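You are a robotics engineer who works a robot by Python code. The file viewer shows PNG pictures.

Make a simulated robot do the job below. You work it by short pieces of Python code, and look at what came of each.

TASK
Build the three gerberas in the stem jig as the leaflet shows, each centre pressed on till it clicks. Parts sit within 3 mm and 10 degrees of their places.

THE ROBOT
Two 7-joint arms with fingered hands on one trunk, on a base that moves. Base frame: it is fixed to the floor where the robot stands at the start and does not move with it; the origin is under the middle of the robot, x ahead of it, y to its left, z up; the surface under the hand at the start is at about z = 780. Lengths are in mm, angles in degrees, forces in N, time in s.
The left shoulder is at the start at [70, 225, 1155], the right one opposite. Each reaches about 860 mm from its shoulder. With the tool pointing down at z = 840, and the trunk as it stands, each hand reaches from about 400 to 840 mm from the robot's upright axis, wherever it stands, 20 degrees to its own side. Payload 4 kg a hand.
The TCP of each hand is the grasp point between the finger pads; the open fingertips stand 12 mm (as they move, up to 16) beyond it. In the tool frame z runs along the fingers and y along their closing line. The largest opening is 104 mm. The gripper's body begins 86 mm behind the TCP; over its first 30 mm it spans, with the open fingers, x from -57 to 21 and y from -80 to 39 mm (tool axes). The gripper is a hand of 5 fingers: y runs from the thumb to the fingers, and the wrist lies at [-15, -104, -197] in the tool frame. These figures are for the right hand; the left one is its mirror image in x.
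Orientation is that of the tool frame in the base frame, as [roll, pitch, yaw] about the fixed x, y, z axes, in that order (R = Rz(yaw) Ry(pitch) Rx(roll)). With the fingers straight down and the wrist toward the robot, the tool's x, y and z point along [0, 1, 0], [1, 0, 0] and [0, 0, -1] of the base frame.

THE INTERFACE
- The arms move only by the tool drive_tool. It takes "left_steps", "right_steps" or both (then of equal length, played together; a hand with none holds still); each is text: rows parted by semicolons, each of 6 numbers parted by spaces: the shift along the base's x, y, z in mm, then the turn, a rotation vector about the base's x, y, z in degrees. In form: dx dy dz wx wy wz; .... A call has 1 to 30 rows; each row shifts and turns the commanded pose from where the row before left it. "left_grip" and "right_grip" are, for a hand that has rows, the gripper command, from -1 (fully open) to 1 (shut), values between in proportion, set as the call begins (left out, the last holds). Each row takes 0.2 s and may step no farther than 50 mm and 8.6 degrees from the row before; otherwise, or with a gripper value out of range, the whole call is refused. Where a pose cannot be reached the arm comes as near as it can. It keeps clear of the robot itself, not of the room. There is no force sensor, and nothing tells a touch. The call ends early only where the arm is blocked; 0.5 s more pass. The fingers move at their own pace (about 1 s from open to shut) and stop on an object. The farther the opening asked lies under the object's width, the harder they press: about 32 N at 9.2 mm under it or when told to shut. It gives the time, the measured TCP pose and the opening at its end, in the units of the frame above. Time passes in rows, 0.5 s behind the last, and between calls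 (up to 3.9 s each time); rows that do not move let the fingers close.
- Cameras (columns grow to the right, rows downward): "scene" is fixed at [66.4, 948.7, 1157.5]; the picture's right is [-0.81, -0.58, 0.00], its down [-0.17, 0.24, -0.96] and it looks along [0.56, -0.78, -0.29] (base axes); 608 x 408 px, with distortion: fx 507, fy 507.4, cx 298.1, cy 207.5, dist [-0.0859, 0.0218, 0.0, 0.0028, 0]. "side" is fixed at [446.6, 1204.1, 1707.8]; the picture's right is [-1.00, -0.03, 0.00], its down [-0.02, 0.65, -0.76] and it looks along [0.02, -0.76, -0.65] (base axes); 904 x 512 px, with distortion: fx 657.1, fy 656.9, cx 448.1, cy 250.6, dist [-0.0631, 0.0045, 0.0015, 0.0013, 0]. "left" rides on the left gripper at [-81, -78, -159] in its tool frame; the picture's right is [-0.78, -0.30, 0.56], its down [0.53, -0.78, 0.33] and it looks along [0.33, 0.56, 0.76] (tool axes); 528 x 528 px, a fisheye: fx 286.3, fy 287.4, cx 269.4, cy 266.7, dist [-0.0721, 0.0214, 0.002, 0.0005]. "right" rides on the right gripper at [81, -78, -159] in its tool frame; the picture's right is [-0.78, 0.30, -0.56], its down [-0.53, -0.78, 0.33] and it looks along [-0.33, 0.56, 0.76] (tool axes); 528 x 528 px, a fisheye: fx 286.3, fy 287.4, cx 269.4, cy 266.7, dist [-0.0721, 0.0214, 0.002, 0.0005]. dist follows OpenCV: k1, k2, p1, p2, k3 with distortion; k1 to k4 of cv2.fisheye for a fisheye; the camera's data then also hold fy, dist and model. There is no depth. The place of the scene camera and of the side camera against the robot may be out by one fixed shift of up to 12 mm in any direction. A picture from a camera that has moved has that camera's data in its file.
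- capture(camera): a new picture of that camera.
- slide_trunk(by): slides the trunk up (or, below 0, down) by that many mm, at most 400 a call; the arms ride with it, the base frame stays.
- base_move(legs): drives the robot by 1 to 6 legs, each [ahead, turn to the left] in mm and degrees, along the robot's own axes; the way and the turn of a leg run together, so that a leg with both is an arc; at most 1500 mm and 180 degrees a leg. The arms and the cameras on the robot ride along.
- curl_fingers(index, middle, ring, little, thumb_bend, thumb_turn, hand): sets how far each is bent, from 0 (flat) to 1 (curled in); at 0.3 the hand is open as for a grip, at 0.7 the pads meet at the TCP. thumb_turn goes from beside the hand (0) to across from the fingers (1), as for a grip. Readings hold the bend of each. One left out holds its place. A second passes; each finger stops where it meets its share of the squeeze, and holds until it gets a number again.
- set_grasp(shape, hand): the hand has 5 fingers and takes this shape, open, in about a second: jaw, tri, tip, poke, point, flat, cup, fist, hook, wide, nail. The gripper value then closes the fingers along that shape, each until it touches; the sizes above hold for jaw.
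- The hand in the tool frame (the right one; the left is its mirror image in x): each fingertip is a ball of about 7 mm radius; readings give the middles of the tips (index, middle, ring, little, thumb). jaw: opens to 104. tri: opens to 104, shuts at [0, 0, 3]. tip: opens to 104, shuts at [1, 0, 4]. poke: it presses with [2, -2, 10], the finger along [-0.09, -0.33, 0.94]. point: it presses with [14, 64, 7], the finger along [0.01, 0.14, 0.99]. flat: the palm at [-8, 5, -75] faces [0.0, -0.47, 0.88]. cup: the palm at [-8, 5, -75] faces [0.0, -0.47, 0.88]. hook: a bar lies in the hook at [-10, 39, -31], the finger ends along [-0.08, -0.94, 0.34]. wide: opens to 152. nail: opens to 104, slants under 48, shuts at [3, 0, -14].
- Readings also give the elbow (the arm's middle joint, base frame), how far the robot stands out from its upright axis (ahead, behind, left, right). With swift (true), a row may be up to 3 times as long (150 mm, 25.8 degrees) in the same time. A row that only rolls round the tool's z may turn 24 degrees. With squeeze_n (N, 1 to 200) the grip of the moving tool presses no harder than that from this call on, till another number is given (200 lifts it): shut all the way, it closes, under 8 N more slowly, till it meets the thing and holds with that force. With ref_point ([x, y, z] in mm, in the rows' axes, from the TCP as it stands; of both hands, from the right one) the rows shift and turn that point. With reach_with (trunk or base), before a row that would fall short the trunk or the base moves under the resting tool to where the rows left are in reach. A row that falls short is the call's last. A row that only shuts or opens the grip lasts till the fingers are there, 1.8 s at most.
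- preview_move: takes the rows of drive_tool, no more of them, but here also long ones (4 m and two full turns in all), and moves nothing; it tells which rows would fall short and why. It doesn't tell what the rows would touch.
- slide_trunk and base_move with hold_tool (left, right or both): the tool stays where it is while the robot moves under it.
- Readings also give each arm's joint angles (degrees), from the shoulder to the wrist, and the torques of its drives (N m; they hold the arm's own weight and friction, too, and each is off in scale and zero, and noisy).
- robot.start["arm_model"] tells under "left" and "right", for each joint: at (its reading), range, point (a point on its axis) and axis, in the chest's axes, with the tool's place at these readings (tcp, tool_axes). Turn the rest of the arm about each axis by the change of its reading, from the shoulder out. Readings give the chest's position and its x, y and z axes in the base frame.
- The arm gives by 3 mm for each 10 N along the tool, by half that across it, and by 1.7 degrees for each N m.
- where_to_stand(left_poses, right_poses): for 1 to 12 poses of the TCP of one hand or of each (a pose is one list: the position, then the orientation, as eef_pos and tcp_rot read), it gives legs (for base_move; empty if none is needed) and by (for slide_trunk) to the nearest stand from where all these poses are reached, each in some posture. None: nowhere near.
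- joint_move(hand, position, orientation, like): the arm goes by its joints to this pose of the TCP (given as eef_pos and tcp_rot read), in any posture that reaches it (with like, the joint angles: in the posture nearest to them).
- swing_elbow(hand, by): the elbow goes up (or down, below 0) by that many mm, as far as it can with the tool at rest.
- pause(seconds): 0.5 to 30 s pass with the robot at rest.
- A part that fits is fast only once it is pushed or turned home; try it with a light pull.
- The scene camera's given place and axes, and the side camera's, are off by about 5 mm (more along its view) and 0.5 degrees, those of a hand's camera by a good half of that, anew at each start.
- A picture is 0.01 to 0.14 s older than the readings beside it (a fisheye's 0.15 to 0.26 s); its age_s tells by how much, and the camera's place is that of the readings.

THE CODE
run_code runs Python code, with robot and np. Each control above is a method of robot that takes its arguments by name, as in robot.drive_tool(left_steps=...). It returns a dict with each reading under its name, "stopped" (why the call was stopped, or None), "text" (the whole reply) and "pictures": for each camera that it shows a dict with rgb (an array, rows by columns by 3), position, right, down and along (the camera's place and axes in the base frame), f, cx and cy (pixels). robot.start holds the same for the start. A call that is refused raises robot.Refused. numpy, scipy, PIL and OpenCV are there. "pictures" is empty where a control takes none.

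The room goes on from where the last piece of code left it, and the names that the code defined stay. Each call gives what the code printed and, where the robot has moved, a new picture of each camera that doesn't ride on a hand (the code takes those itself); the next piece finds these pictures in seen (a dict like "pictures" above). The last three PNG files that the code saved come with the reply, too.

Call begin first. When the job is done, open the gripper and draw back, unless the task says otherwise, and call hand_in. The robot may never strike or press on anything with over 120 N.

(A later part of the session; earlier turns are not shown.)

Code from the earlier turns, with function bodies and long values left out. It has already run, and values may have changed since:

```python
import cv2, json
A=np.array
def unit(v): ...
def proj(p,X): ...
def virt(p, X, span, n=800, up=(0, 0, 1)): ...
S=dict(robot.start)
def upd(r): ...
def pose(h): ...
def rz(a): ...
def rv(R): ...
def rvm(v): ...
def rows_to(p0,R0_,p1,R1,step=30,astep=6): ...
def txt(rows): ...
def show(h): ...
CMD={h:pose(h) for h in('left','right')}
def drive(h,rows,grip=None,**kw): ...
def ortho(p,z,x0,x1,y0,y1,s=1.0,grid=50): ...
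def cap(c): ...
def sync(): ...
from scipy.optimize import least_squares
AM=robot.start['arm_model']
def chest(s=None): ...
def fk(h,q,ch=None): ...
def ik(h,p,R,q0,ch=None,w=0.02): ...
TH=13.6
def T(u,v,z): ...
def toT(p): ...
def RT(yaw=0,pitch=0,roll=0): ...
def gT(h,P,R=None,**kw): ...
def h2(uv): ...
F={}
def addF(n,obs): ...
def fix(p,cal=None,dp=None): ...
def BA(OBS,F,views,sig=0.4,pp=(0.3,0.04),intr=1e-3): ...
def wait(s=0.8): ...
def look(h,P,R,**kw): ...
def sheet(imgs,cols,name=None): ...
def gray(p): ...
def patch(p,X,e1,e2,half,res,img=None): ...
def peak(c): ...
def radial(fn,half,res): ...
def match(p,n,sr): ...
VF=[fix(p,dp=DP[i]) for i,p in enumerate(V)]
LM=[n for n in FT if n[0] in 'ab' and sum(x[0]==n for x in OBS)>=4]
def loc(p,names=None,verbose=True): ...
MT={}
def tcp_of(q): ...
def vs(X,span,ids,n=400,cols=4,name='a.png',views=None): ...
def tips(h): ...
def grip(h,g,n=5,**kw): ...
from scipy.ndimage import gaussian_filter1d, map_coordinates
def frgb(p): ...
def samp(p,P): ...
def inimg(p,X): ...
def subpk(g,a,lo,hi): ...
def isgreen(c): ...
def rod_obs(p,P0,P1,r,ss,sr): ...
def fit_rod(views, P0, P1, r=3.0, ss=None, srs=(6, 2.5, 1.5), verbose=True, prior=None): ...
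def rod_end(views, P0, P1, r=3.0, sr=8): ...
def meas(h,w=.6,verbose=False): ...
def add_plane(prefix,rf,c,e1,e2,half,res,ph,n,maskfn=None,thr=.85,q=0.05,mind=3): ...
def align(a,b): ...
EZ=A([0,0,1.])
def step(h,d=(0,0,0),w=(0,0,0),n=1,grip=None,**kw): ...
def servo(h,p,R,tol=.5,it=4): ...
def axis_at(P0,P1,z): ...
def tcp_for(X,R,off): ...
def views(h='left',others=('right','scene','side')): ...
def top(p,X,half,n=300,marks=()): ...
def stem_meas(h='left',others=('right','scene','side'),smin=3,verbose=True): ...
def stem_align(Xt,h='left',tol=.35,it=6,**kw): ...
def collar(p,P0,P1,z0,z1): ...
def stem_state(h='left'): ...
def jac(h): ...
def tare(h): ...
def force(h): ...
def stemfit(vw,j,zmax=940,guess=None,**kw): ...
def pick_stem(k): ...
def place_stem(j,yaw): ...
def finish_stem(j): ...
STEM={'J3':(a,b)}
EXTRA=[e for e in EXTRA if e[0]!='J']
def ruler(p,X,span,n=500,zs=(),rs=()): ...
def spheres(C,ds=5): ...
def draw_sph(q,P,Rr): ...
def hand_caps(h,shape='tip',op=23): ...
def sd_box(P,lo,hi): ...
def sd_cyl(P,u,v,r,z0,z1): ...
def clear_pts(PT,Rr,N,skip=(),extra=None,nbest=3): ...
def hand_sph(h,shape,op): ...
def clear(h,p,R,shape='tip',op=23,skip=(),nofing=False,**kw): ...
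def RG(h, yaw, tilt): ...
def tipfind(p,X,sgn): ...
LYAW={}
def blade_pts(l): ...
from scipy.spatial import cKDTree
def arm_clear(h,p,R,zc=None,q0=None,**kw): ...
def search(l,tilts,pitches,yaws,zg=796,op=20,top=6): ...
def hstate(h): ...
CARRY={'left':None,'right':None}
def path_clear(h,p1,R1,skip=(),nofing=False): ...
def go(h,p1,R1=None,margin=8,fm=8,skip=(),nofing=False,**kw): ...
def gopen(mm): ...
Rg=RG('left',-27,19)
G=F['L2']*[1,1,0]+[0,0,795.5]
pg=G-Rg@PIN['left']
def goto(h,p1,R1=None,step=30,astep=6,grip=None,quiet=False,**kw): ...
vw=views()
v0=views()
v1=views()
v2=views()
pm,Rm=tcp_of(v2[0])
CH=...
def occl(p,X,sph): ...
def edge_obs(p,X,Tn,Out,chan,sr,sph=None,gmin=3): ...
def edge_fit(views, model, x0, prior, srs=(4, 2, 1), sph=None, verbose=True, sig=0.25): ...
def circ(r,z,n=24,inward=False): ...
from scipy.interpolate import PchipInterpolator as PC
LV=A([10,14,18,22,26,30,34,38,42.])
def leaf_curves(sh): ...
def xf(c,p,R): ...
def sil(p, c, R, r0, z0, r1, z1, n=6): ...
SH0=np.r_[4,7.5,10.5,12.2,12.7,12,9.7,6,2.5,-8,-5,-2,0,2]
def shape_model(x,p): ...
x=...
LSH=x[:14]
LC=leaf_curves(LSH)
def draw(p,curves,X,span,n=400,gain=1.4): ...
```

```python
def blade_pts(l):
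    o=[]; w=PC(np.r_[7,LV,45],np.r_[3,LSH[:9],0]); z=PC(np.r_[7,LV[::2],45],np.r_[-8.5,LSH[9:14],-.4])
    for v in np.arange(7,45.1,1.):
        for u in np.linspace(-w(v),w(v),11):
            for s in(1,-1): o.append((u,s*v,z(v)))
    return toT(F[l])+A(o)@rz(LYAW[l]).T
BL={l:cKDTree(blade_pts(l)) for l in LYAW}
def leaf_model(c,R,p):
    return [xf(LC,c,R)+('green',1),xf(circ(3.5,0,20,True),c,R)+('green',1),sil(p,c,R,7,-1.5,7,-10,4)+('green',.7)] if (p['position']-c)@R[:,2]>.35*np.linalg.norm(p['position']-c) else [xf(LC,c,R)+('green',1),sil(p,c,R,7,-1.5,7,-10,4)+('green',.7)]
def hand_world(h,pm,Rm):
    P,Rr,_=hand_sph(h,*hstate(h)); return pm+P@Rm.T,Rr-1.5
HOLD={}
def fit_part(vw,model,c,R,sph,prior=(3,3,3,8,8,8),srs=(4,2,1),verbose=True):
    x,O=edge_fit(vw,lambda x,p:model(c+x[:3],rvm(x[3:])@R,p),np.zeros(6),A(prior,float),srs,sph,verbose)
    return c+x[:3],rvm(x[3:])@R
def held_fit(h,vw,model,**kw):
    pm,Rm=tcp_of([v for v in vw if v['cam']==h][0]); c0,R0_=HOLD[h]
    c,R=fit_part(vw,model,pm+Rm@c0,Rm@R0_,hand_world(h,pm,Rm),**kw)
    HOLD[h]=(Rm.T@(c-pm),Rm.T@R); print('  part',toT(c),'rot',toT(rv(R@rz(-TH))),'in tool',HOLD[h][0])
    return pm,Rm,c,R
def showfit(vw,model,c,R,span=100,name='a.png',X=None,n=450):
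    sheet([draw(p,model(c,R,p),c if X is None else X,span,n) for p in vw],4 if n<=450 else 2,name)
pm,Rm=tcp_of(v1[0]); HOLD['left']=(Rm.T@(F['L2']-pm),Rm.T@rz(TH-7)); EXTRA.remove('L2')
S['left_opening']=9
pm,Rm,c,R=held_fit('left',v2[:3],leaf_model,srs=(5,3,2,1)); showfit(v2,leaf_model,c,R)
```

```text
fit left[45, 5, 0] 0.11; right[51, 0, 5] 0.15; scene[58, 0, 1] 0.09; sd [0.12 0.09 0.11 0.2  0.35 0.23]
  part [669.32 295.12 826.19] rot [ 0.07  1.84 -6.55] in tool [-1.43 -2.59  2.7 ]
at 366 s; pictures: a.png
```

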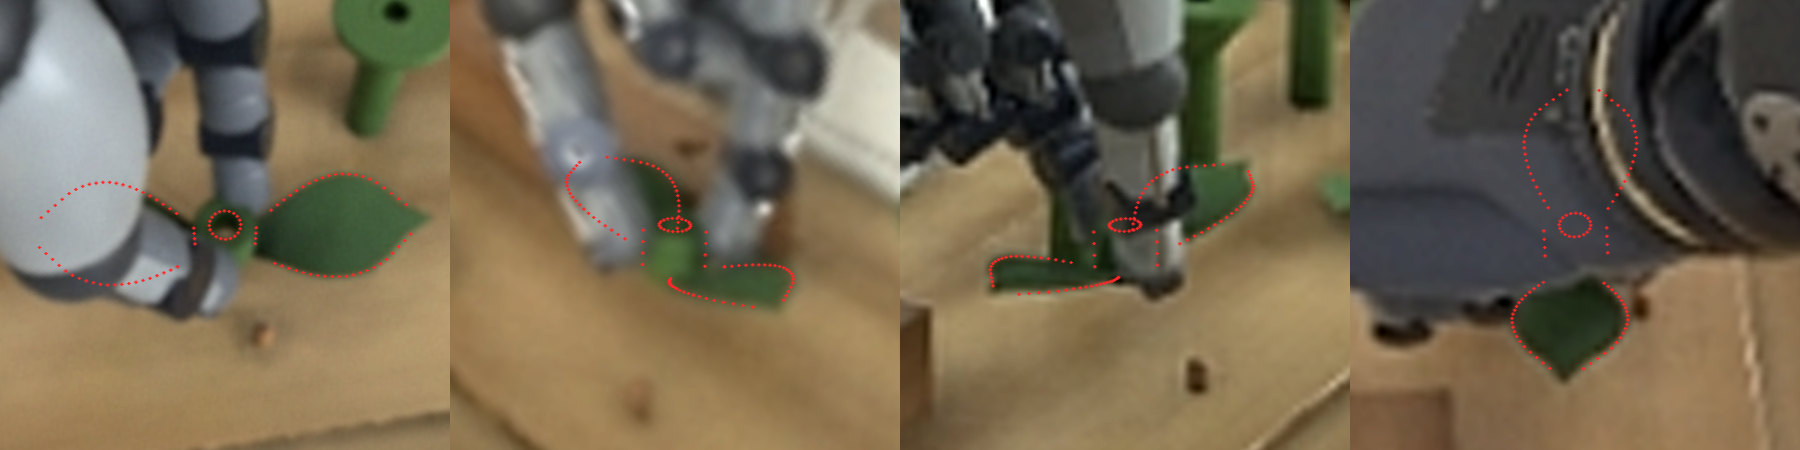

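```python
def leaf_model(c,R,p):
    o=[xf(LC,c,R)+('green',1),sil(p,c,R,7,-1.5,7,-10,4)+('green',.7)]
    if (p['position']-c)@R[:,2]>.5*np.linalg.norm(p['position']-c): o.append(xf(circ(3.5,0,20,True),c,R)+('lum',.8))
    return o
def tcp_part(h,c,R):
    c0,R0_=HOLD[h]; Rm=R@R0_.T; return c-Rm@c0,Rm
def set_load(h,pts,r):
    c0,R0_=HOLD[h]; CARRY[h]=(c0+A(pts,float)@R0_.T,A(r,float)*np.ones(len(pts)))
LEAFP=[(0,v,-4) for v in range(-40,41,10)]
ZTOP=958.3
def stem_top(vw,j,z0=865,zmax=952,verbose=True,sph=None):
    a,b=STEM[j]; a,b=fit_rod(vw,a,b,ss=np.arange(z0-820,zmax-820,2.5),srs=(8,3,1.5),verbose=verbose); STEM[j]=(a,b); return a,b
def thread_align(h,j,model,L,gap,Rp,tol=.35,it=5,z0=825,others=None,follow=.5,cams=None,**kw):
    # L: length from the part's origin down to its lower mouth
    o='right' if h=='left' else 'left'
    for i in range(it):
        vw=views(h,others or (o,'scene','side'))
        pm,Rm,c,R=held_fit(h,vw,model,**kw); bot=c-R[:,2]*L
        a,b=stem_top(vw,j,z0,min(952,bot[2]-4)); tgt=axis_at(a,b,ZTOP)+[0,0,gap]
        ax=unit(unit(b-a)*follow+EZ*(1-follow)); Rt=align(EZ,ax)@Rp if Rp is not None else align(R[:,2],ax)@R
        W=Rt@R.T; w=rv(W); e=tgt-bot; print('  MOUTH err',toT(e),'turn',toT(w),'open',S[h+'_opening'])
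        if np.linalg.norm(e[:2])<tol and abs(e[2])<1 and np.linalg.norm(w)<1.2: break
        if i==it-1: break
        if np.linalg.norm(w)<.9: W=np.eye(3); w=w*0
        if np.linalg.norm(e)>20 or np.linalg.norm(w)>12: raise RuntimeError('big')
        step(h,tgt+W@(pm-bot)-pm,w,n=3)
    return vw,c,R
set_load('left',LEAFP,9)
go('left',pose('left')[0]+[0,0,170],skip=('table','pin2'),margin=3,step=20)
go('left',*tcp_part('left',STEM['J2'][1]+[0,0,12+40],rz(TH)),step=20)
go('left',*tcp_part('left',STEM['J2'][1]+[0,0,12+14],rz(TH)),step=10,skip=('stem2',))
vw,c,R=thread_align('left','J2',leaf_model,12,8,rz(TH),tol=.6,it=3); showfit(vw,leaf_model,c,R)
```

```text
left [672.3  297.04 998.1 ] clear ((23.7, 'rack', 'load'), (76.1, 'stem1', 'fore'), 264, np.float64(0.0)) fore now (194.8, 'stem1') q [ 104.   39. -120.   92.  104.  -28.   26.] elb [ 409.  615. 1286.] open 3.4
left [ 532.52  287.44 1012.2 ] clear ((37.4, 'stem2', 'load'), (184.6, 'stem1', 'fore'), 261, np.float64(0.0)) fore now (201.9, 'stem1') q [ 107.   53. -119.  128.   55.  -39.   80.] elb [ 355.  676. 1288.] open 4.5
left [530.42 289.8  985.9 ] clear ((75.4, 'stem3', 'load'), (177.0, 'stem1', 'fore'), 260, np.float64(0.0)) fore now (176.9, 'stem1') q [ 102.   52. -118.  127.   49.  -39.   82.] elb [ 358.  674. 1271.] open 4.5
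  fit left[42, 1, 6] 0.17; right[21, 6] 0.18; scene[27, 4] 0.22; side[28, 0, 0] 0.15; sd [0.13 0.12 0.13 0.23 0.52 0.25]
  part [528.3  286.11 980.76] rot [4.9  0.84 4.25] in tool [-1.42 -0.92  6.06]
  rod [529.41 287.56 820.  ] [527.7  288.73 958.  ] | left n17 -0.09 w6.0; right n20 +0.08 w6.1; scene n33 +0.04 w5.1; side n38 +0.02 w5.3
  MOUTH err [-0.39  1.61 -2.5 ] turn [-5.12 -1.2  -4.26] open 4.5
  fit left[42, 1, 6] 0.25; right[22, 3] 0.18; scene[28, 2] 0.22; side[22, 0, 0] 0.09; sd [0.1  0.13 0.1  0.23 0.51 0.19]
  part [529.   288.13 977.44] rot [1.55 0.05 0.24] in tool [-1.31  0.13  7.34]
  rod [529.44 287.75 820.  ] [527.61 288.11 958.  ] | left n22 +0.01 w6.0; right n19 +0.06 w6.3; scene n33 -0.00 w5.1; side n38 +0.11 w5.3
  MOUTH err [-1.38 -0.35  0.85] turn [-1.62 -0.43 -0.25] open 4.5
  fit left[41, 2, 4] 0.18; right[19, 3] 0.21; scene[22, 2] 0.15; side[18, 0, 0] 0.15; sd [0.12 0.16 0.11 0.29 0.57 0.23]
  part [527.64 288.31 977.48] rot [2.05 0.21 0.25] in tool [-0.86  0.23  7.75]
  rod [529.4  287.68 820.  ] [527.64 288.13 958.  ] | left n5 -0.03 w6.4; right n19 +0.06 w6.3; scene n34 -0.01 w5.1; side n37 +0.10 w5.3
  MOUTH err [ 0.05 -0.61  0.81] turn [-2.15 -0.58 -0.25] open 4.5
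at 376 s; pictures: scene, side, a.png
```

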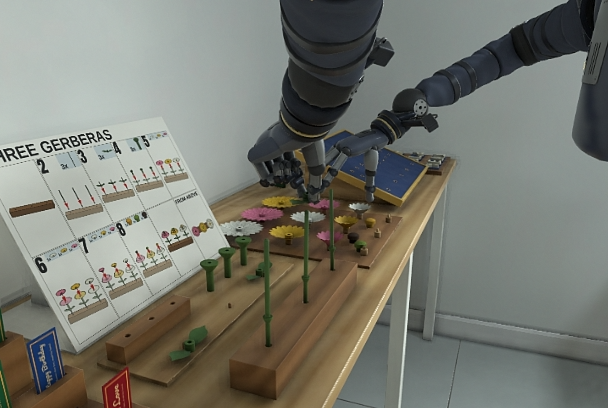

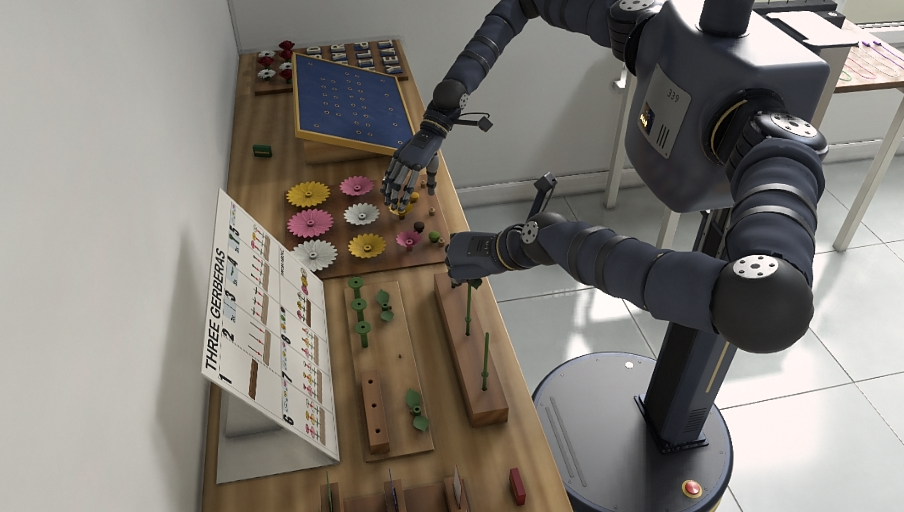

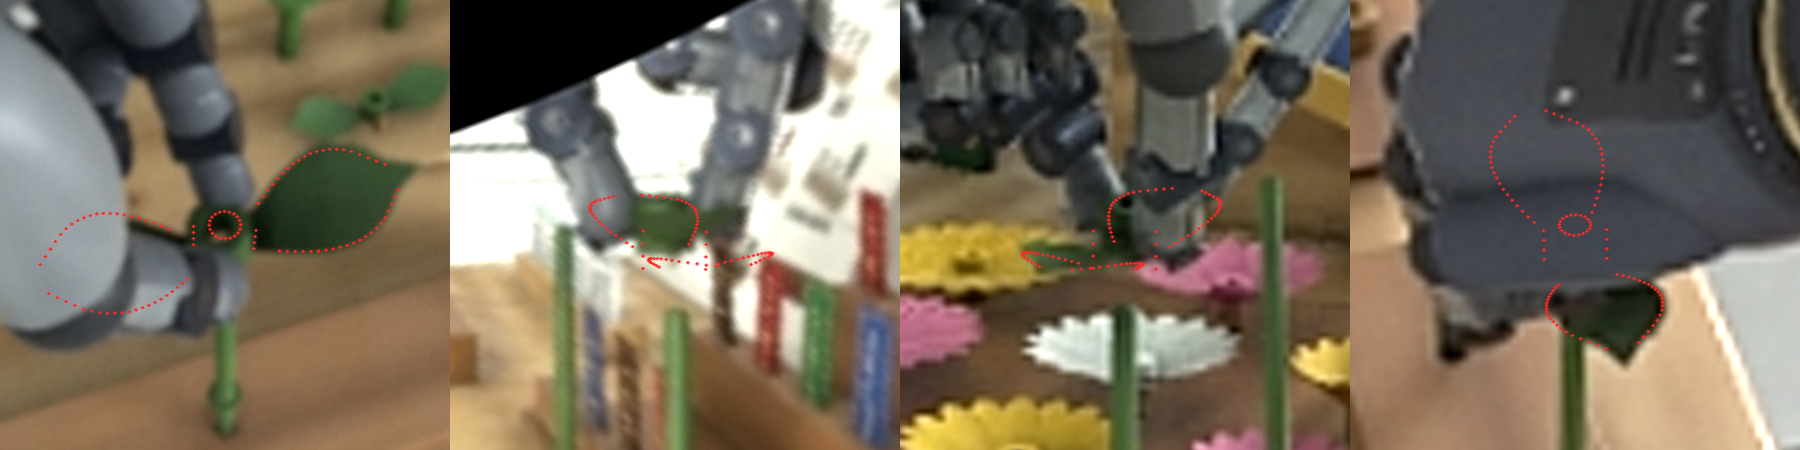

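```python
def cls(c,chan):
    R_,G_,B_=c[...,0],c[...,1],c[...,2]; s=R_+G_+B_+15
    if chan=='green': return np.clip((G_-np.maximum(R_,B_))/s/.10,0,1)
    if chan=='pink': return np.clip((np.minimum(R_,B_*1.25)-G_)/s/.08,0,1)
    if chan=='yellow': return np.clip(((np.minimum(R_,G_*1.2)-B_)/s-.24)/.12,0,1)
    if chan=='white': return np.clip(((B_-R_)/s+.11)/.09,0,1)*np.clip((s-120)/100,0,1)
    if chan=='lum': return s/150
    if chan=='dark': return -s/150
def edge_obs(p,X,Tn,Out,chan,sr,sph=None,gmin=3):
    uv=proj(p,X); t2=proj(p,X+.3*Tn)-uv; tl=np.linalg.norm(t2,axis=1); t2=t2/np.maximum(tl,1e-9)[:,None]; n2=np.c_[-t2[:,1],t2[:,0]]
    o=((proj(p,X+.3*Out)-uv)*n2).sum(1); n2=n2*np.sign(o)[:,None]; mmpx=np.linalg.norm(X-p['position'],axis=1)/p['f']
    srp=max(1.2,sr/mmpx.mean()); a=np.arange(-srp-2.4,srp+2.41,.2)
    m=(uv[:,None,None]+a[None,None,:,None]*n2[:,None,None]+A([-.6,0,.6])[None,:,None,None]*t2[:,None,None]).astype(np.float32)
    s=cv2.remap(frgb(p),m[...,0].reshape(-1,len(a)),m[...,1].reshape(-1,len(a)),cv2.INTER_CUBIC).reshape(len(X),3,-1,3).mean(1)
    g=np.linalg.norm(gaussian_filter1d(s,2,axis=1,order=1),axis=2)/.2
    k_=cls(gaussian_filter1d(s,2,axis=1),chan); dk=np.clip(np.roll(k_,8,1)-np.roll(k_,-8,1),0,1)
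    pk=(g>=np.roll(g,1,1))&(g>=np.roll(g,-1,1))&(np.abs(a)<=srp)[None]
    sc=np.where(pk,dk*np.sqrt(g),0); i=np.clip(sc.argmax(1),1,len(a)-2); k=np.arange(len(X)); g0,g1,g2=g[k,i-1],g[k,i],g[k,i+1]
    off=a[i]+.2*np.clip(.5*(g0-g2)/np.minimum(g0-2*g1+g2,-1e-6),-1,1)
    H,W=p['rgb'].shape[:2]
    ok=(sc[k,i]>0)&(dk[k,i]>(.25 if chan not in('lum','dark') else .08))&(g1>gmin)&(np.abs(o)*mmpx/.3>.12)&(tl*mmpx/.3>.2)&(uv.min(1)>6)&(uv[:,0]<W-6)&(uv[:,1]<H-6)&~occl(p,X,sph)&((X-p['position'])@p['along']>0)
    if p['model']=='fisheye': ok&=np.hypot(uv[:,0]-p['cx'],uv[:,1]-p['cy'])<283
    return ok,uv+off[:,None]*n2,n2,np.minimum(g1/14,1)
pm,Rm=tcp_of(v1[0]); HOLD['left']=(Rm.T@(F['L2']-pm),Rm.T@rz(TH-7))
held_fit('left',v2[:3],leaf_model,srs=(4,2,1)); H0=HOLD['left']
pm,Rm=tcp_of(vw[0]); showfit(vw,leaf_model,pm+Rm@H0[0],Rm@H0[1],name='b.png')
pm,Rm,c,R=held_fit('left',vw,leaf_model,srs=(3,2,1)); showfit(vw,leaf_model,c,R)
print([v.get('n') for v in vw])
```

```text
fit left[42, 0, 10] 0.20; right[46, 6] 0.12; scene[57, 0] 0.11; sd [0.09 0.07 0.09 0.17 0.29 0.18]
  part [669.48 295.19 826.12] rot [ 0.34  1.03 -6.65] in tool [-1.27 -2.48  2.73]
  fit left[42, 0, 10] 0.19; right[19, 6] 0.28; scene[21, 4] 0.14; side[9, 0, 0] 0.42; sd [0.11 0.09 0.15 0.24 0.36 0.21]
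  part [525.07 291.12 983.12] rot [-4.65  1.2  -3.34] in tool [-1.9  -2.67  1.69]
[36, 42, None, None]
at 376 s; pictures: b.png, a.png
```

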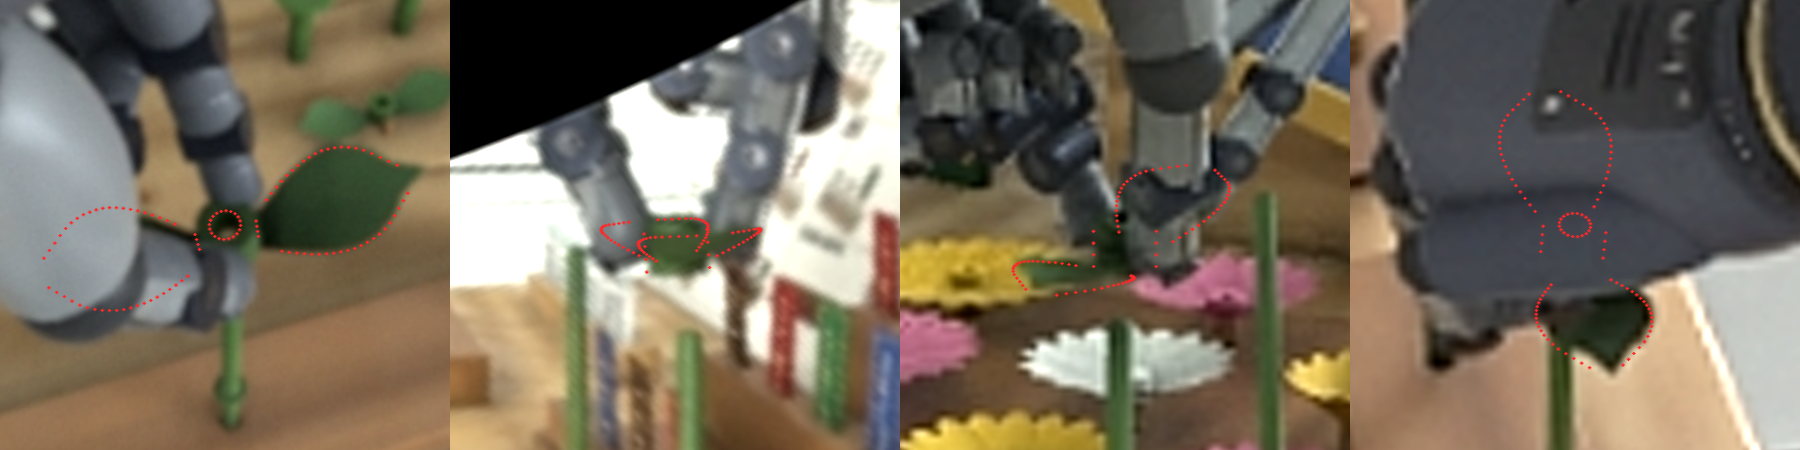

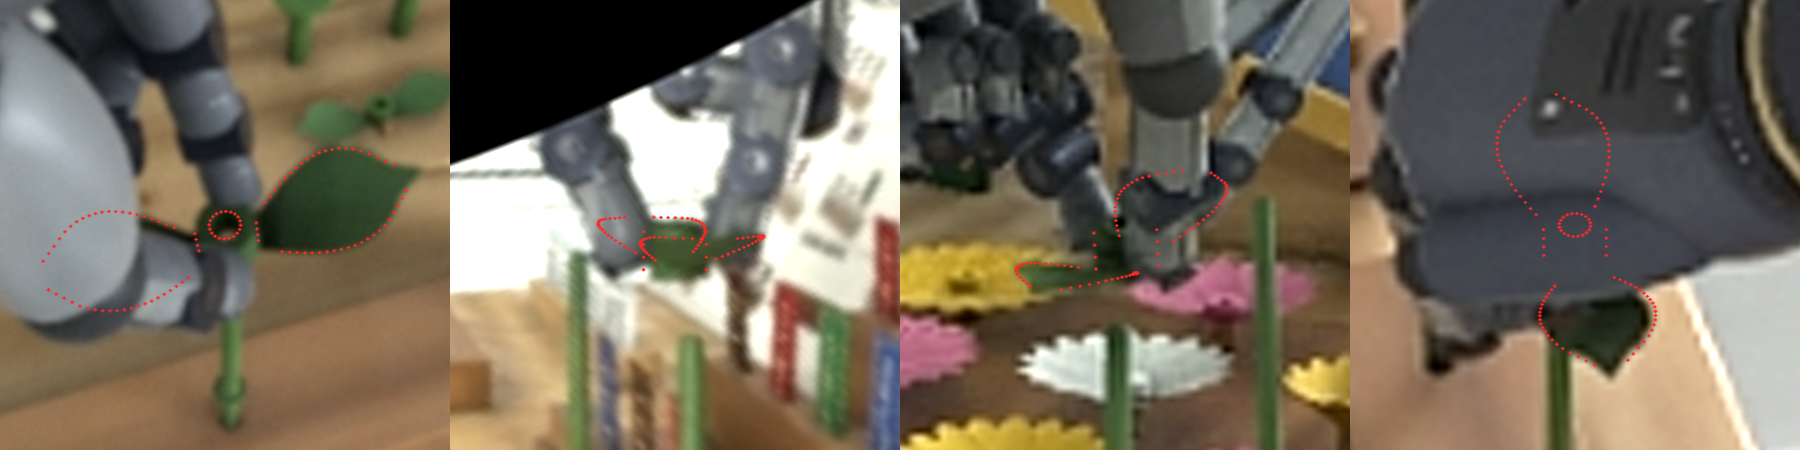

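```python
rng=np.random.default_rng(0)
def body(h,p,R,q=None,shape=None):
    P,Rr,_=hand_sph(h,*(shape or hstate(h))); pts=fk(h,A(S[h+'_joint angles']) if q is None else q)[2]
    P2,R2,_=spheres([('f',pts[5],pts[3],42,55),('u',pts[3],pts[1],55,60)],15); return np.r_[p+P[::2]@R.T,P2],np.r_[Rr[::2],R2]
def find_obs(h,X,az,el,dist=(150,260),n=1500,other=None,mclear=35,top=3):
    o='left' if h=='right' else 'right'; Po,Ro=other or body(o,*pose(o)); t,Rc=MT[h]; q0=A(S[h+'_joint angles'],float); cand=[]; sg=1 if h=='right' else -1
    P,Rr,N=hand_sph(h,*hstate(h)); P=P[::2];Rr=Rr[::2];N=N[::2]
    for i in range(n):
        a_,e_,d=rng.uniform(*az),rng.uniform(*el),rng.uniform(*dist); C=X+d*T(np.cos(np.radians(a_))*np.cos(np.radians(e_)),np.sin(np.radians(a_))*np.cos(np.radians(e_)),np.sin(np.radians(e_)))
        ang=(sg*rng.uniform(-20,90),rng.uniform(-60,10),sg*rng.uniform(-10,50)); R=RT(*ang); p=C-R@t; ax=(R@Rc)[:,2]
        off=np.degrees(np.arccos(ax@unit(X-C)))
        if off>43 or (np.degrees(np.arccos(unit(A([F[k] for k in LM])-C)@ax))<50).sum()<15: continue
        W=p+P@R.T; cl=clear_pts(toT(W),Rr,N,nbest=1)[0][0]; co=(np.linalg.norm(W[:,None]-Po[None],axis=2)-Rr[:,None]-Ro[None]).min()
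        if cl<mclear or co<mclear or occl({'position':C},X+A([[0,0,0],[0,0,25],[0,0,-50]]),(W,Rr+6)).any(): continue
        cand.append((d+off,p,R,ang,cl,co,a_,e_,d,off))
    cand.sort(key=lambda c:c[0]); out=[]
    for c in cand[:25]:
        q,e,el_,fc=arm_clear(h,c[1],c[2],q0=q0); lo,hi=A(AM[h]['range']).T
        if e<.5 and fc[0]>mclear and np.minimum(q-lo,hi-q).min()>7:
            print(toT(c[1]).round(),np.round(c[3]),np.round(c[4:]),q.round()); out.append((c[1],c[2]))
            if len(out)>=top: break
    return out
upd(robot.set_grasp(shape='tip',hand='right')); grip('right',gopen(21)); sync()
OB=find_obs('right',STEM['J2'][1],(-150,-115),(-5,15),n=5000)
```

```text
right open 20.6 bend [0.62, 0.93, 0.95, 0.96, 0.62, 1.0] tips [[0.1, 16.9, 3.3], [-9.3, -3.2, -46.4], [-25.5, -6.8, -53.9], [-36.0, -8.4, -61.4], [-0.4, -19.6, 2.4]]
[606. 163. 922.] [ 46. -46.  -1.] [  37.  119. -118.    5.  213.   36.] [  66.   46. -108.  107.  117.   30.  -49.]
[601. 148. 914.] [ 29. -44.  10.] [  38.  137. -121.    7.  208.   42.] [  66.   46. -110.  111.  129.   41.  -52.]
[587. 137. 959.] [ 32. -48.  -4.] [  35.  132. -130.   12.  211.   42.] [  66.   48. -110.  122.  135.   55.  -70.]
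at 379 s; pictures: scene, side
```

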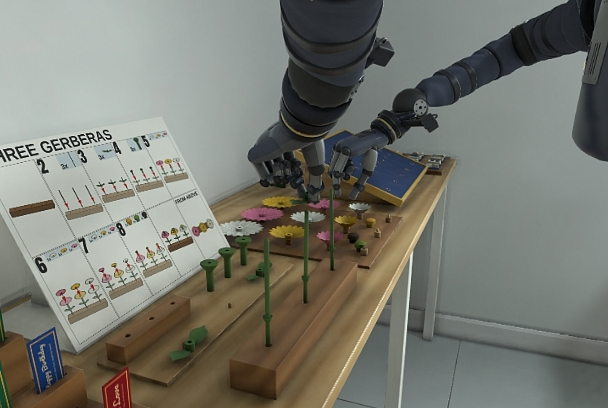

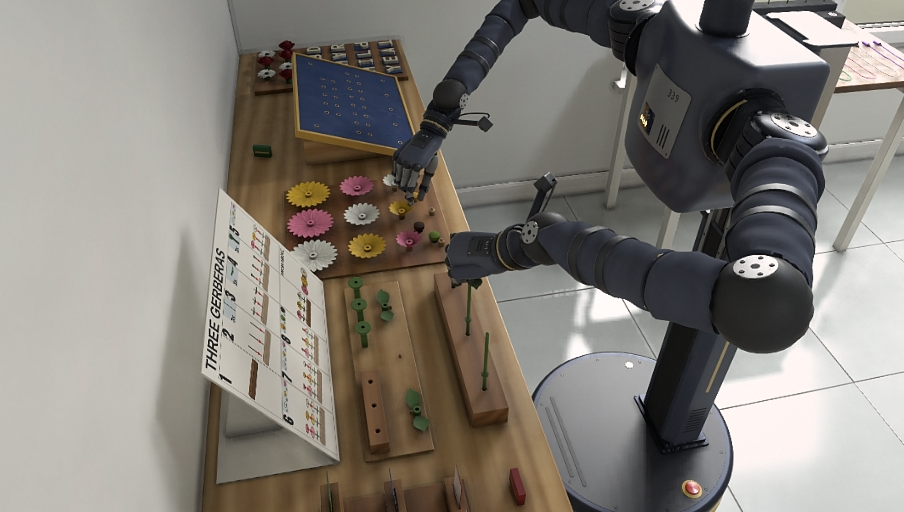

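```python
def okprev(h,p1,R1):
    rows=rows_to(*CMD[h],p1,R1,45,8); t=robot.preview_move(**{h+'_steps':txt(rows[:30])})['text']
    if 'every row is in reach' not in t: raise RuntimeError(t[:400])
_go=go
def go(h,p1,R1=None,**kw):
    R1=CMD[h][1] if R1 is None else R1; okprev(h,p1,R1); _go(h,p1,R1,**kw)
go('right',T(590,20,950),RT(35,-42,0),margin=20)
go('right',T(598,115,945),RT(36,-42,0),margin=20)
def leaf_model(c,R,p):
    el=(p['position']-c)@R[:,2]/np.linalg.norm(p['position']-c)
    o=[xf(LC,c,R)+('green',1 if el>.3 else .4),sil(p,c,R,7,-1.5,7,-10.5,5)+('green',1)]
    if el>.5: o.append(xf(circ(3.5,0,20,True),c,R)+('lum',.8))
    return o
vw=views(); print([v.get('n') for v in vw])
pm,Rm,c,R=held_fit('left',vw,leaf_model,srs=(2,1),prior=(1,1,1,2,2,2)); showfit(vw,leaf_model,c,R,70)
```

```text
right [590.9   20.53 950.6 ] clear ((104.6, 'table', 'thb2'), (194.5, 'blue', 'fore'), 248, np.float64(0.0)) fore now (201.5, 'table') q [ 11.  60. -36. 118.  10.  -9.  43.] elb [ 188. -303. 1066.] open 20.6
right [598.92 113.66 945.9 ] clear ((65.3, 'stem3', 'thb1'), (169.4, 'stem3', 'fore'), 158, np.float64(0.0)) fore now (171.1, 'stem3') q [ 18.  44. -43. 118.   7. -22.  38.] elb [ 228. -248. 1002.] open 20.6
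[34, 25, None, None]
  fit left[42, 0, 10] 0.22; right[11, 6] 0.17; scene[23, 5] 0.20; side[12, 0, 0] 0.15; sd [0.1  0.1  0.17 0.28 0.38 0.23]
  part [525.37 290.64 982.96] rot [-4.32  0.46 -3.25] in tool [-1.96 -2.39  2.01]
at 383 s; pictures: scene, side, a.png
```

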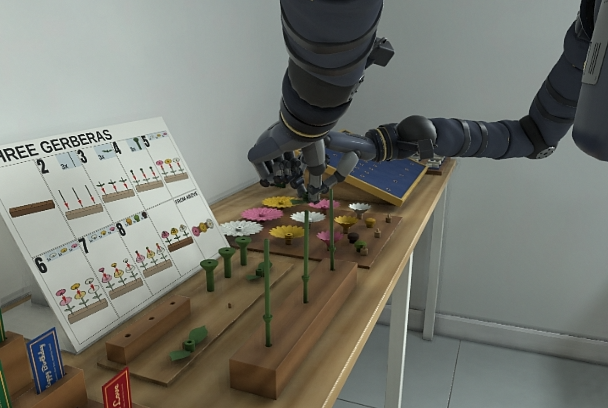

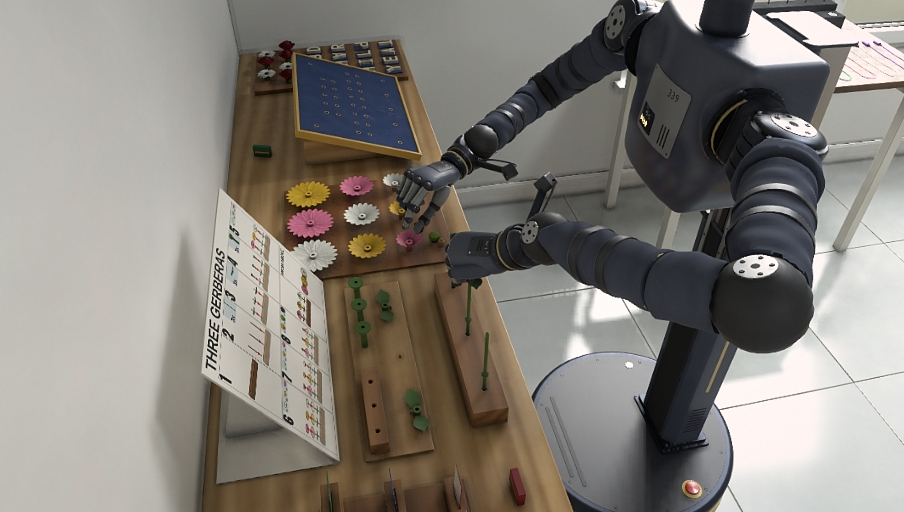

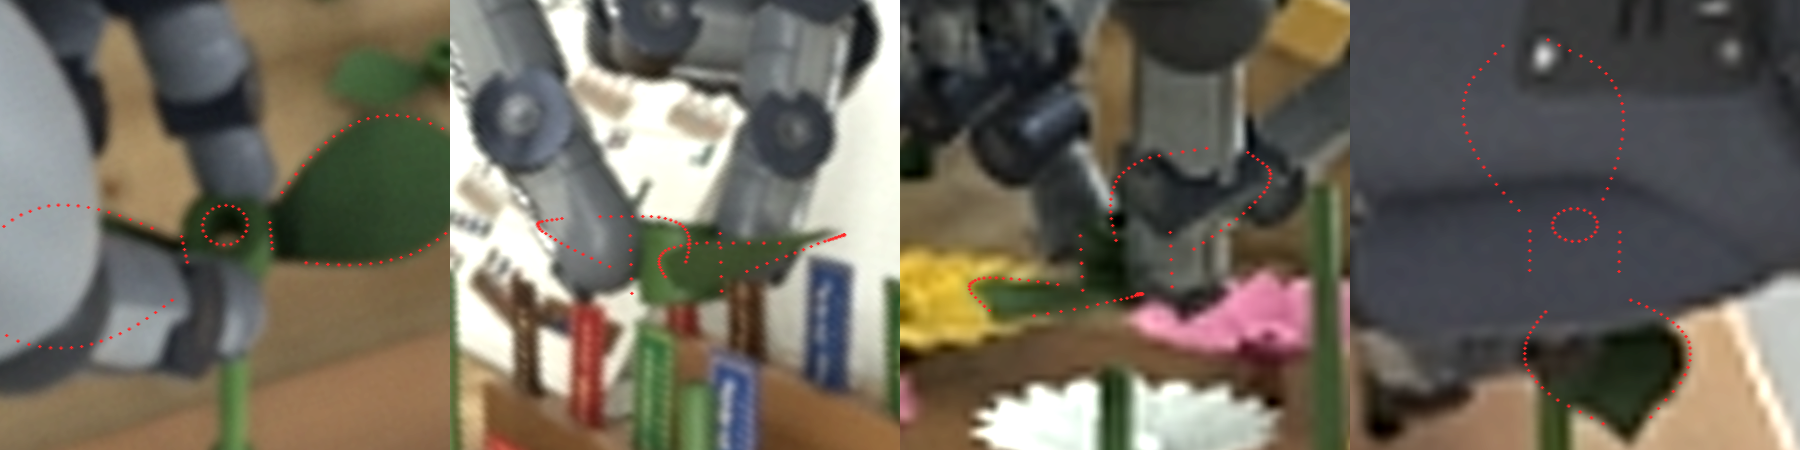

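```python
KW=dict(srs=(1.5,1),prior=(.5,.5,.5,1,1,1))
vw,c,R=thread_align('left','J2',leaf_model,12,7,rz(TH),tol=.7,it=3,**KW)
vw,c,R=thread_align('left','J2',leaf_model,12,3,rz(TH),tol=.4,it=4,**KW)
def stem_curve(p,j):
    a,b=STEM[j]; Rj=align(EZ,b-a); return sil(p,axis_at(a,b,ZTOP),Rj,3,0,3,-20,10)
sheet([draw(p,leaf_model(c,R,p)+[stem_curve(p,'J2')],c-[0,0,12],45,450) for p in vw]+[draw(p,[],c-[0,0,12],45,450) for p in vw],4,'a.png');
```

```text
fit left[42, 0, 10] 0.20; right[12, 8] 0.10; scene[20, 5] 0.24; side[18, 0, 0] 0.23; sd [0.09 0.11 0.15 0.28 0.36 0.24]
  part [525.53 290.71 982.93] rot [-4.39  0.18 -3.67] in tool [-1.81 -2.33  1.97]
  rod [529.42 287.51 820.  ] [527.71 287.71 958.  ] | left n10 +0.06 w6.2; right n28 +0.05 w6.1; scene n28 -0.10 w5.2; side n41 +0.26 w5.3
  MOUTH err [ 2.25 -2.08 -5.66] turn [ 4.33 -0.53  3.68] open 4.5
  fit left[42, 0, 12] 0.13; right[6, 10] 0.33; scene[18, 5] 0.09; side[14, 0, 0] 0.18; sd [0.11 0.09 0.2  0.35 0.36 0.28]
  part [528.11 287.08 977.03] rot [-0.48 -0.44 -0.05] in tool [-1.75 -2.24  2.48]
  rod [529.37 287.5  820.  ] [527.69 287.94 958.  ] | left n22 +0.02 w6.0; right n25 +0.02 w6.2; scene n27 -0.11 w5.2; side n37 +0.18 w5.3
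  MOUTH err [-0.53  0.96  0.27] turn [0.39 0.09 0.05] open 4.5
  fit left[42, 0, 12] 0.17; right[7, 9] 0.13; scene[20, 5] 0.12; side[14, 0, 0] 0.20; sd [0.08 0.09 0.15 0.3  0.37 0.26]
  part [526.94 288.11 977.07] rot [-0.74 -0.71 -0.3 ] in tool [-1.78 -2.32  2.25]
  rod [529.49 287.65 820.  ] [527.72 288.29 958.  ] | left n17 -0.06 w6.3; right n27 +0.09 w6.2; scene n27 +0.06 w5.2; side n34 +0.13 w5.3
  MOUTH err [0.63 0.34 0.23] turn [0.6  0.35 0.3 ] open 4.5
  fit left[42, 0, 11] 0.18; right[5, 8] 0.16; scene[21, 5] 0.18; side[16, 0, 0] 0.16; sd [0.08 0.1  0.16 0.32 0.36 0.28]
  part [526.99 288.12 977.04] rot [-0.99 -0.49 -0.47] in tool [-1.72 -2.34  2.23]
  rod [529.46 287.72 820.  ] [527.76 288.31 958.  ] | left n23 -0.09 w6.1; right n27 +0.11 w6.2; scene n28 +0.06 w5.2; side n37 +0.16 w5.3
  MOUTH err [ 0.67  0.39 -3.74] turn [0.87 0.13 0.47] open 4.5
  fit left[42, 0, 11] 0.17; right[12, 9] 0.25; scene[23, 5] 0.20; side[27, 0, 0] 0.05; sd [0.08 0.09 0.16 0.28 0.36 0.2 ]
  part [528.13 288.38 973.53] rot [ 0.23 -0.84  0.01] in tool [-1.74 -2.19  2.33]
  rod [529.42 287.6  820.  ] [527.73 287.91 958.  ] | left n22 -0.01 w6.2; right n27 +0.07 w6.2; scene n26 -0.04 w5.2; side n37 +0.23 w5.3
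  MOUTH err [-0.59 -0.51 -0.24] turn [-0.3   0.49 -0.01] open 4.5
  fit left[42, 0, 11] 0.18; right[14, 7] 0.17; scene[19, 5] 0.15; side[17, 0, 0] 0.30; sd [0.09 0.08 0.15 0.28 0.39 0.24]
  part [527.22 288.15 973.61] rot [-0.16 -0.54  0.33] in tool [-1.76 -2.39  2.3 ]
  rod [529.45 287.63 820.  ] [527.7  287.79 958.  ] | left n23 -0.01 w6.1; right n27 +0.07 w6.1; scene n27 -0.03 w5.2; side n36 +0.26 w5.3
  MOUTH err [ 0.36 -0.33 -0.31] turn [ 0.13  0.17 -0.33] open 4.5
  fit left[42, 0, 12] 0.14; right[12, 8] 0.20; scene[19, 5] 0.17; side[18, 0, 0] 0.27; sd [0.09 0.08 0.15 0.28 0.37 0.23]
  part [527.81 287.22 973.38] rot [-0.06 -0.54 -0.1 ] in tool [-1.72 -2.21  2.27]
  rod [529.43 287.68 820.  ] [527.66 287.88 958.  ] | left n20 +0.02 w6.1; right n26 +0.04 w6.2; scene n27 -0.04 w5.2; side n36 +0.21 w5.3
  MOUTH err [-0.26  0.67 -0.08] turn [0.02 0.17 0.1 ] open 4.5
at 391 s; pictures: scene, side, a.png
```

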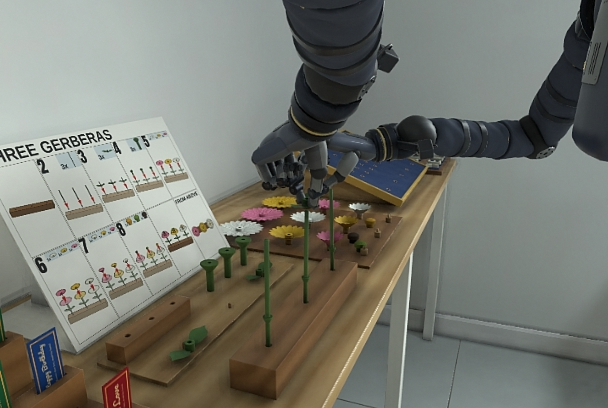

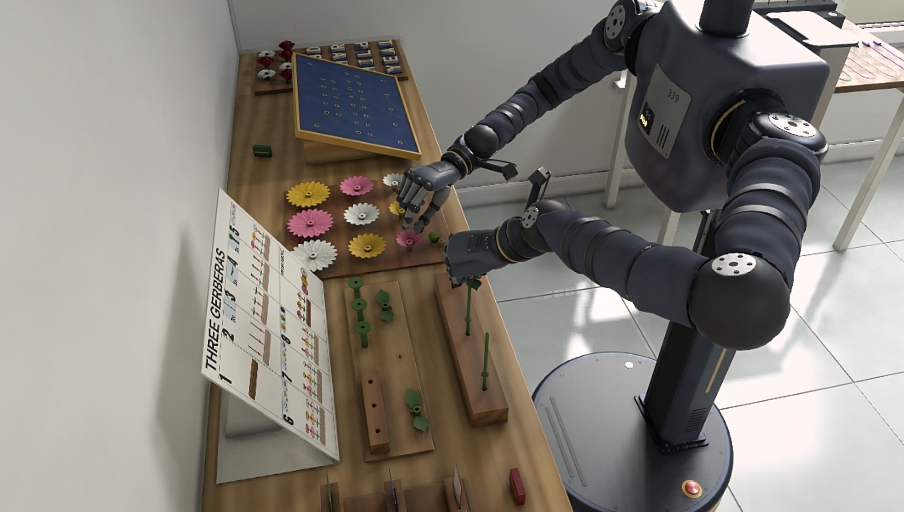

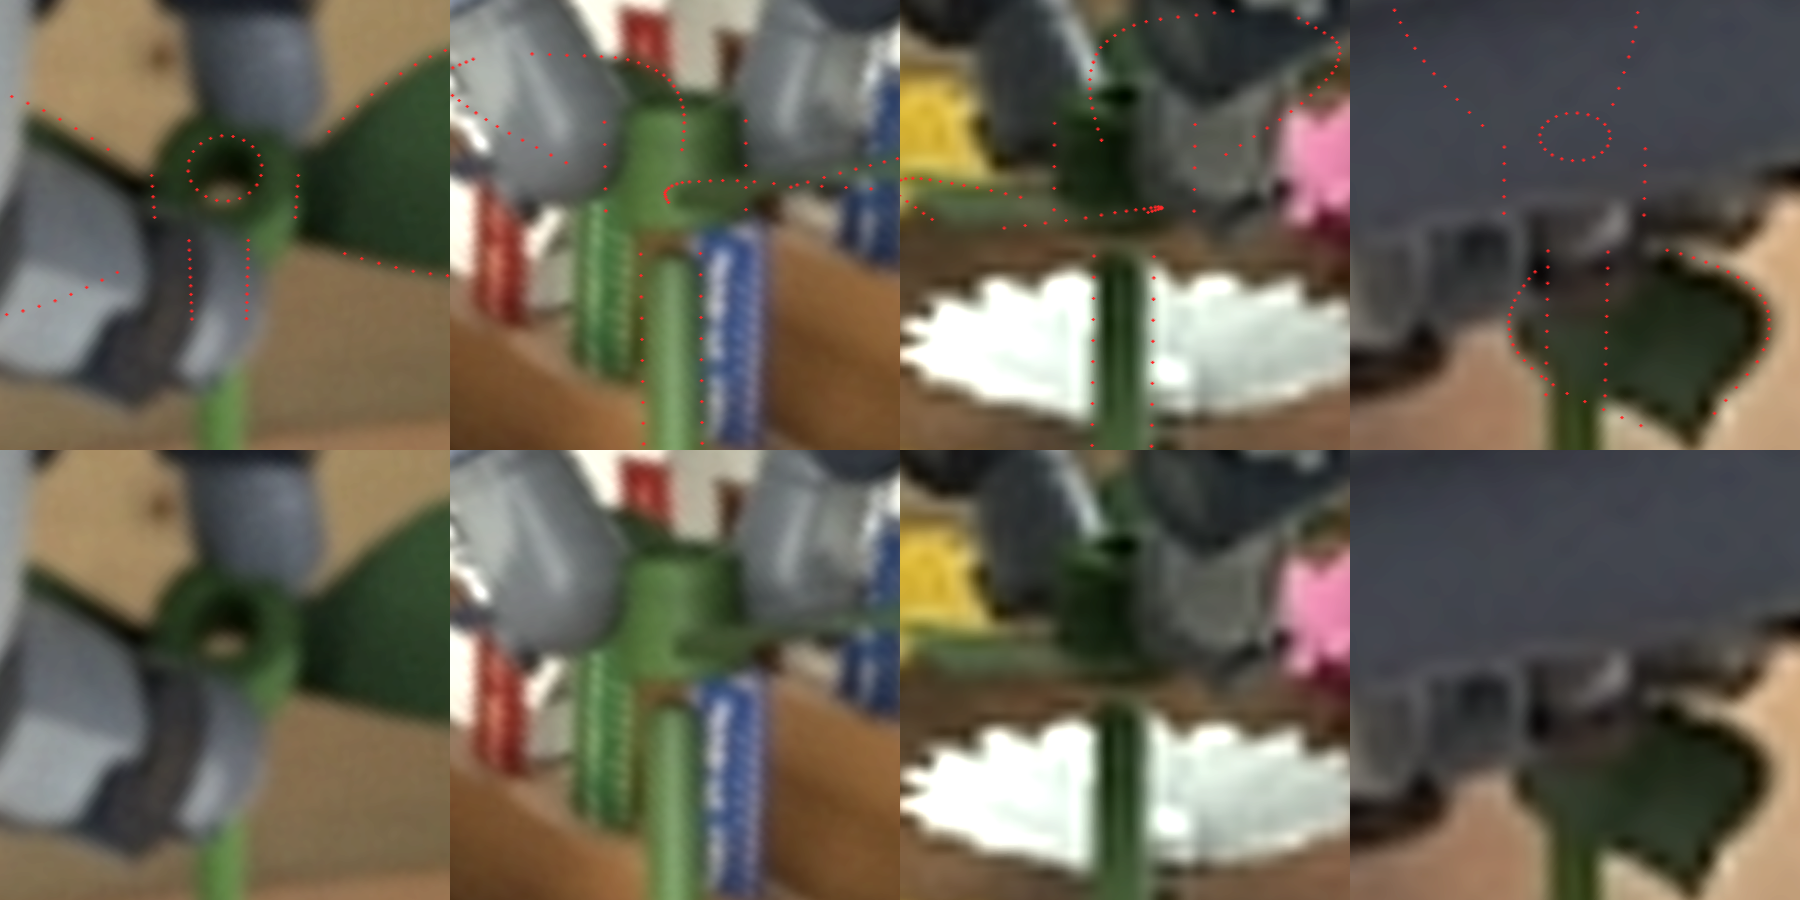

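```python
def state(h,j,model,L,span=45,z0=825,others=None,**kw):
    o='right' if h=='left' else 'left'; vw=views(h,others or (o,'scene','side')); kw=kw or dict(srs=(2,1),prior=(1,1,1,2,2,2))
    pm,Rm,c,R=held_fit(h,vw,model,**kw); bot=c-R[:,2]*L
    a,b=stem_top(vw,j,z0,min(952,bot[2]-4)); print('  mouth z',bot[2].round(1),'off',toT(axis_at(a,b,bot[2])-bot)[:2],'force',force(h))
    sheet([draw(p,model(c,R,p)+[stem_curve(p,j)],c-[0,0,L*.5],span,450) for p in vw]+[draw(p,[],c-[0,0,L*.5],span,450) for p in vw],4,'a.png')
    return vw,c,R
tare('left'); step('left',T(-.1,.45,-1.5),n=1); step('left',(0,0,-6.5),n=6)
vw,c,R=state('left','J2',leaf_model,12)
```

```text
fit left[42, 0, 11] 0.18; right[18, 9] 0.16; scene[10, 5] 0.23; side[26, 0, 0] 0.06; sd [0.07 0.09 0.13 0.27 0.38 0.18]
  part [527.56 288.13 965.23] rot [-0.19 -0.87 -0.08] in tool [-1.67 -2.18  2.43]
  rod [529.54 287.55 820.  ] [527.99 287.61 958.  ] | left n21 -0.00 w5.9; right n24 +0.04 w6.2; scene n28 -0.02 w5.2; side n30 +0.20 w5.3
  mouth z 953.2 off [ 0.3  -0.48] force [ 0.31  0.4  -0.28]
at 394 s; pictures: scene, side, a.png
```

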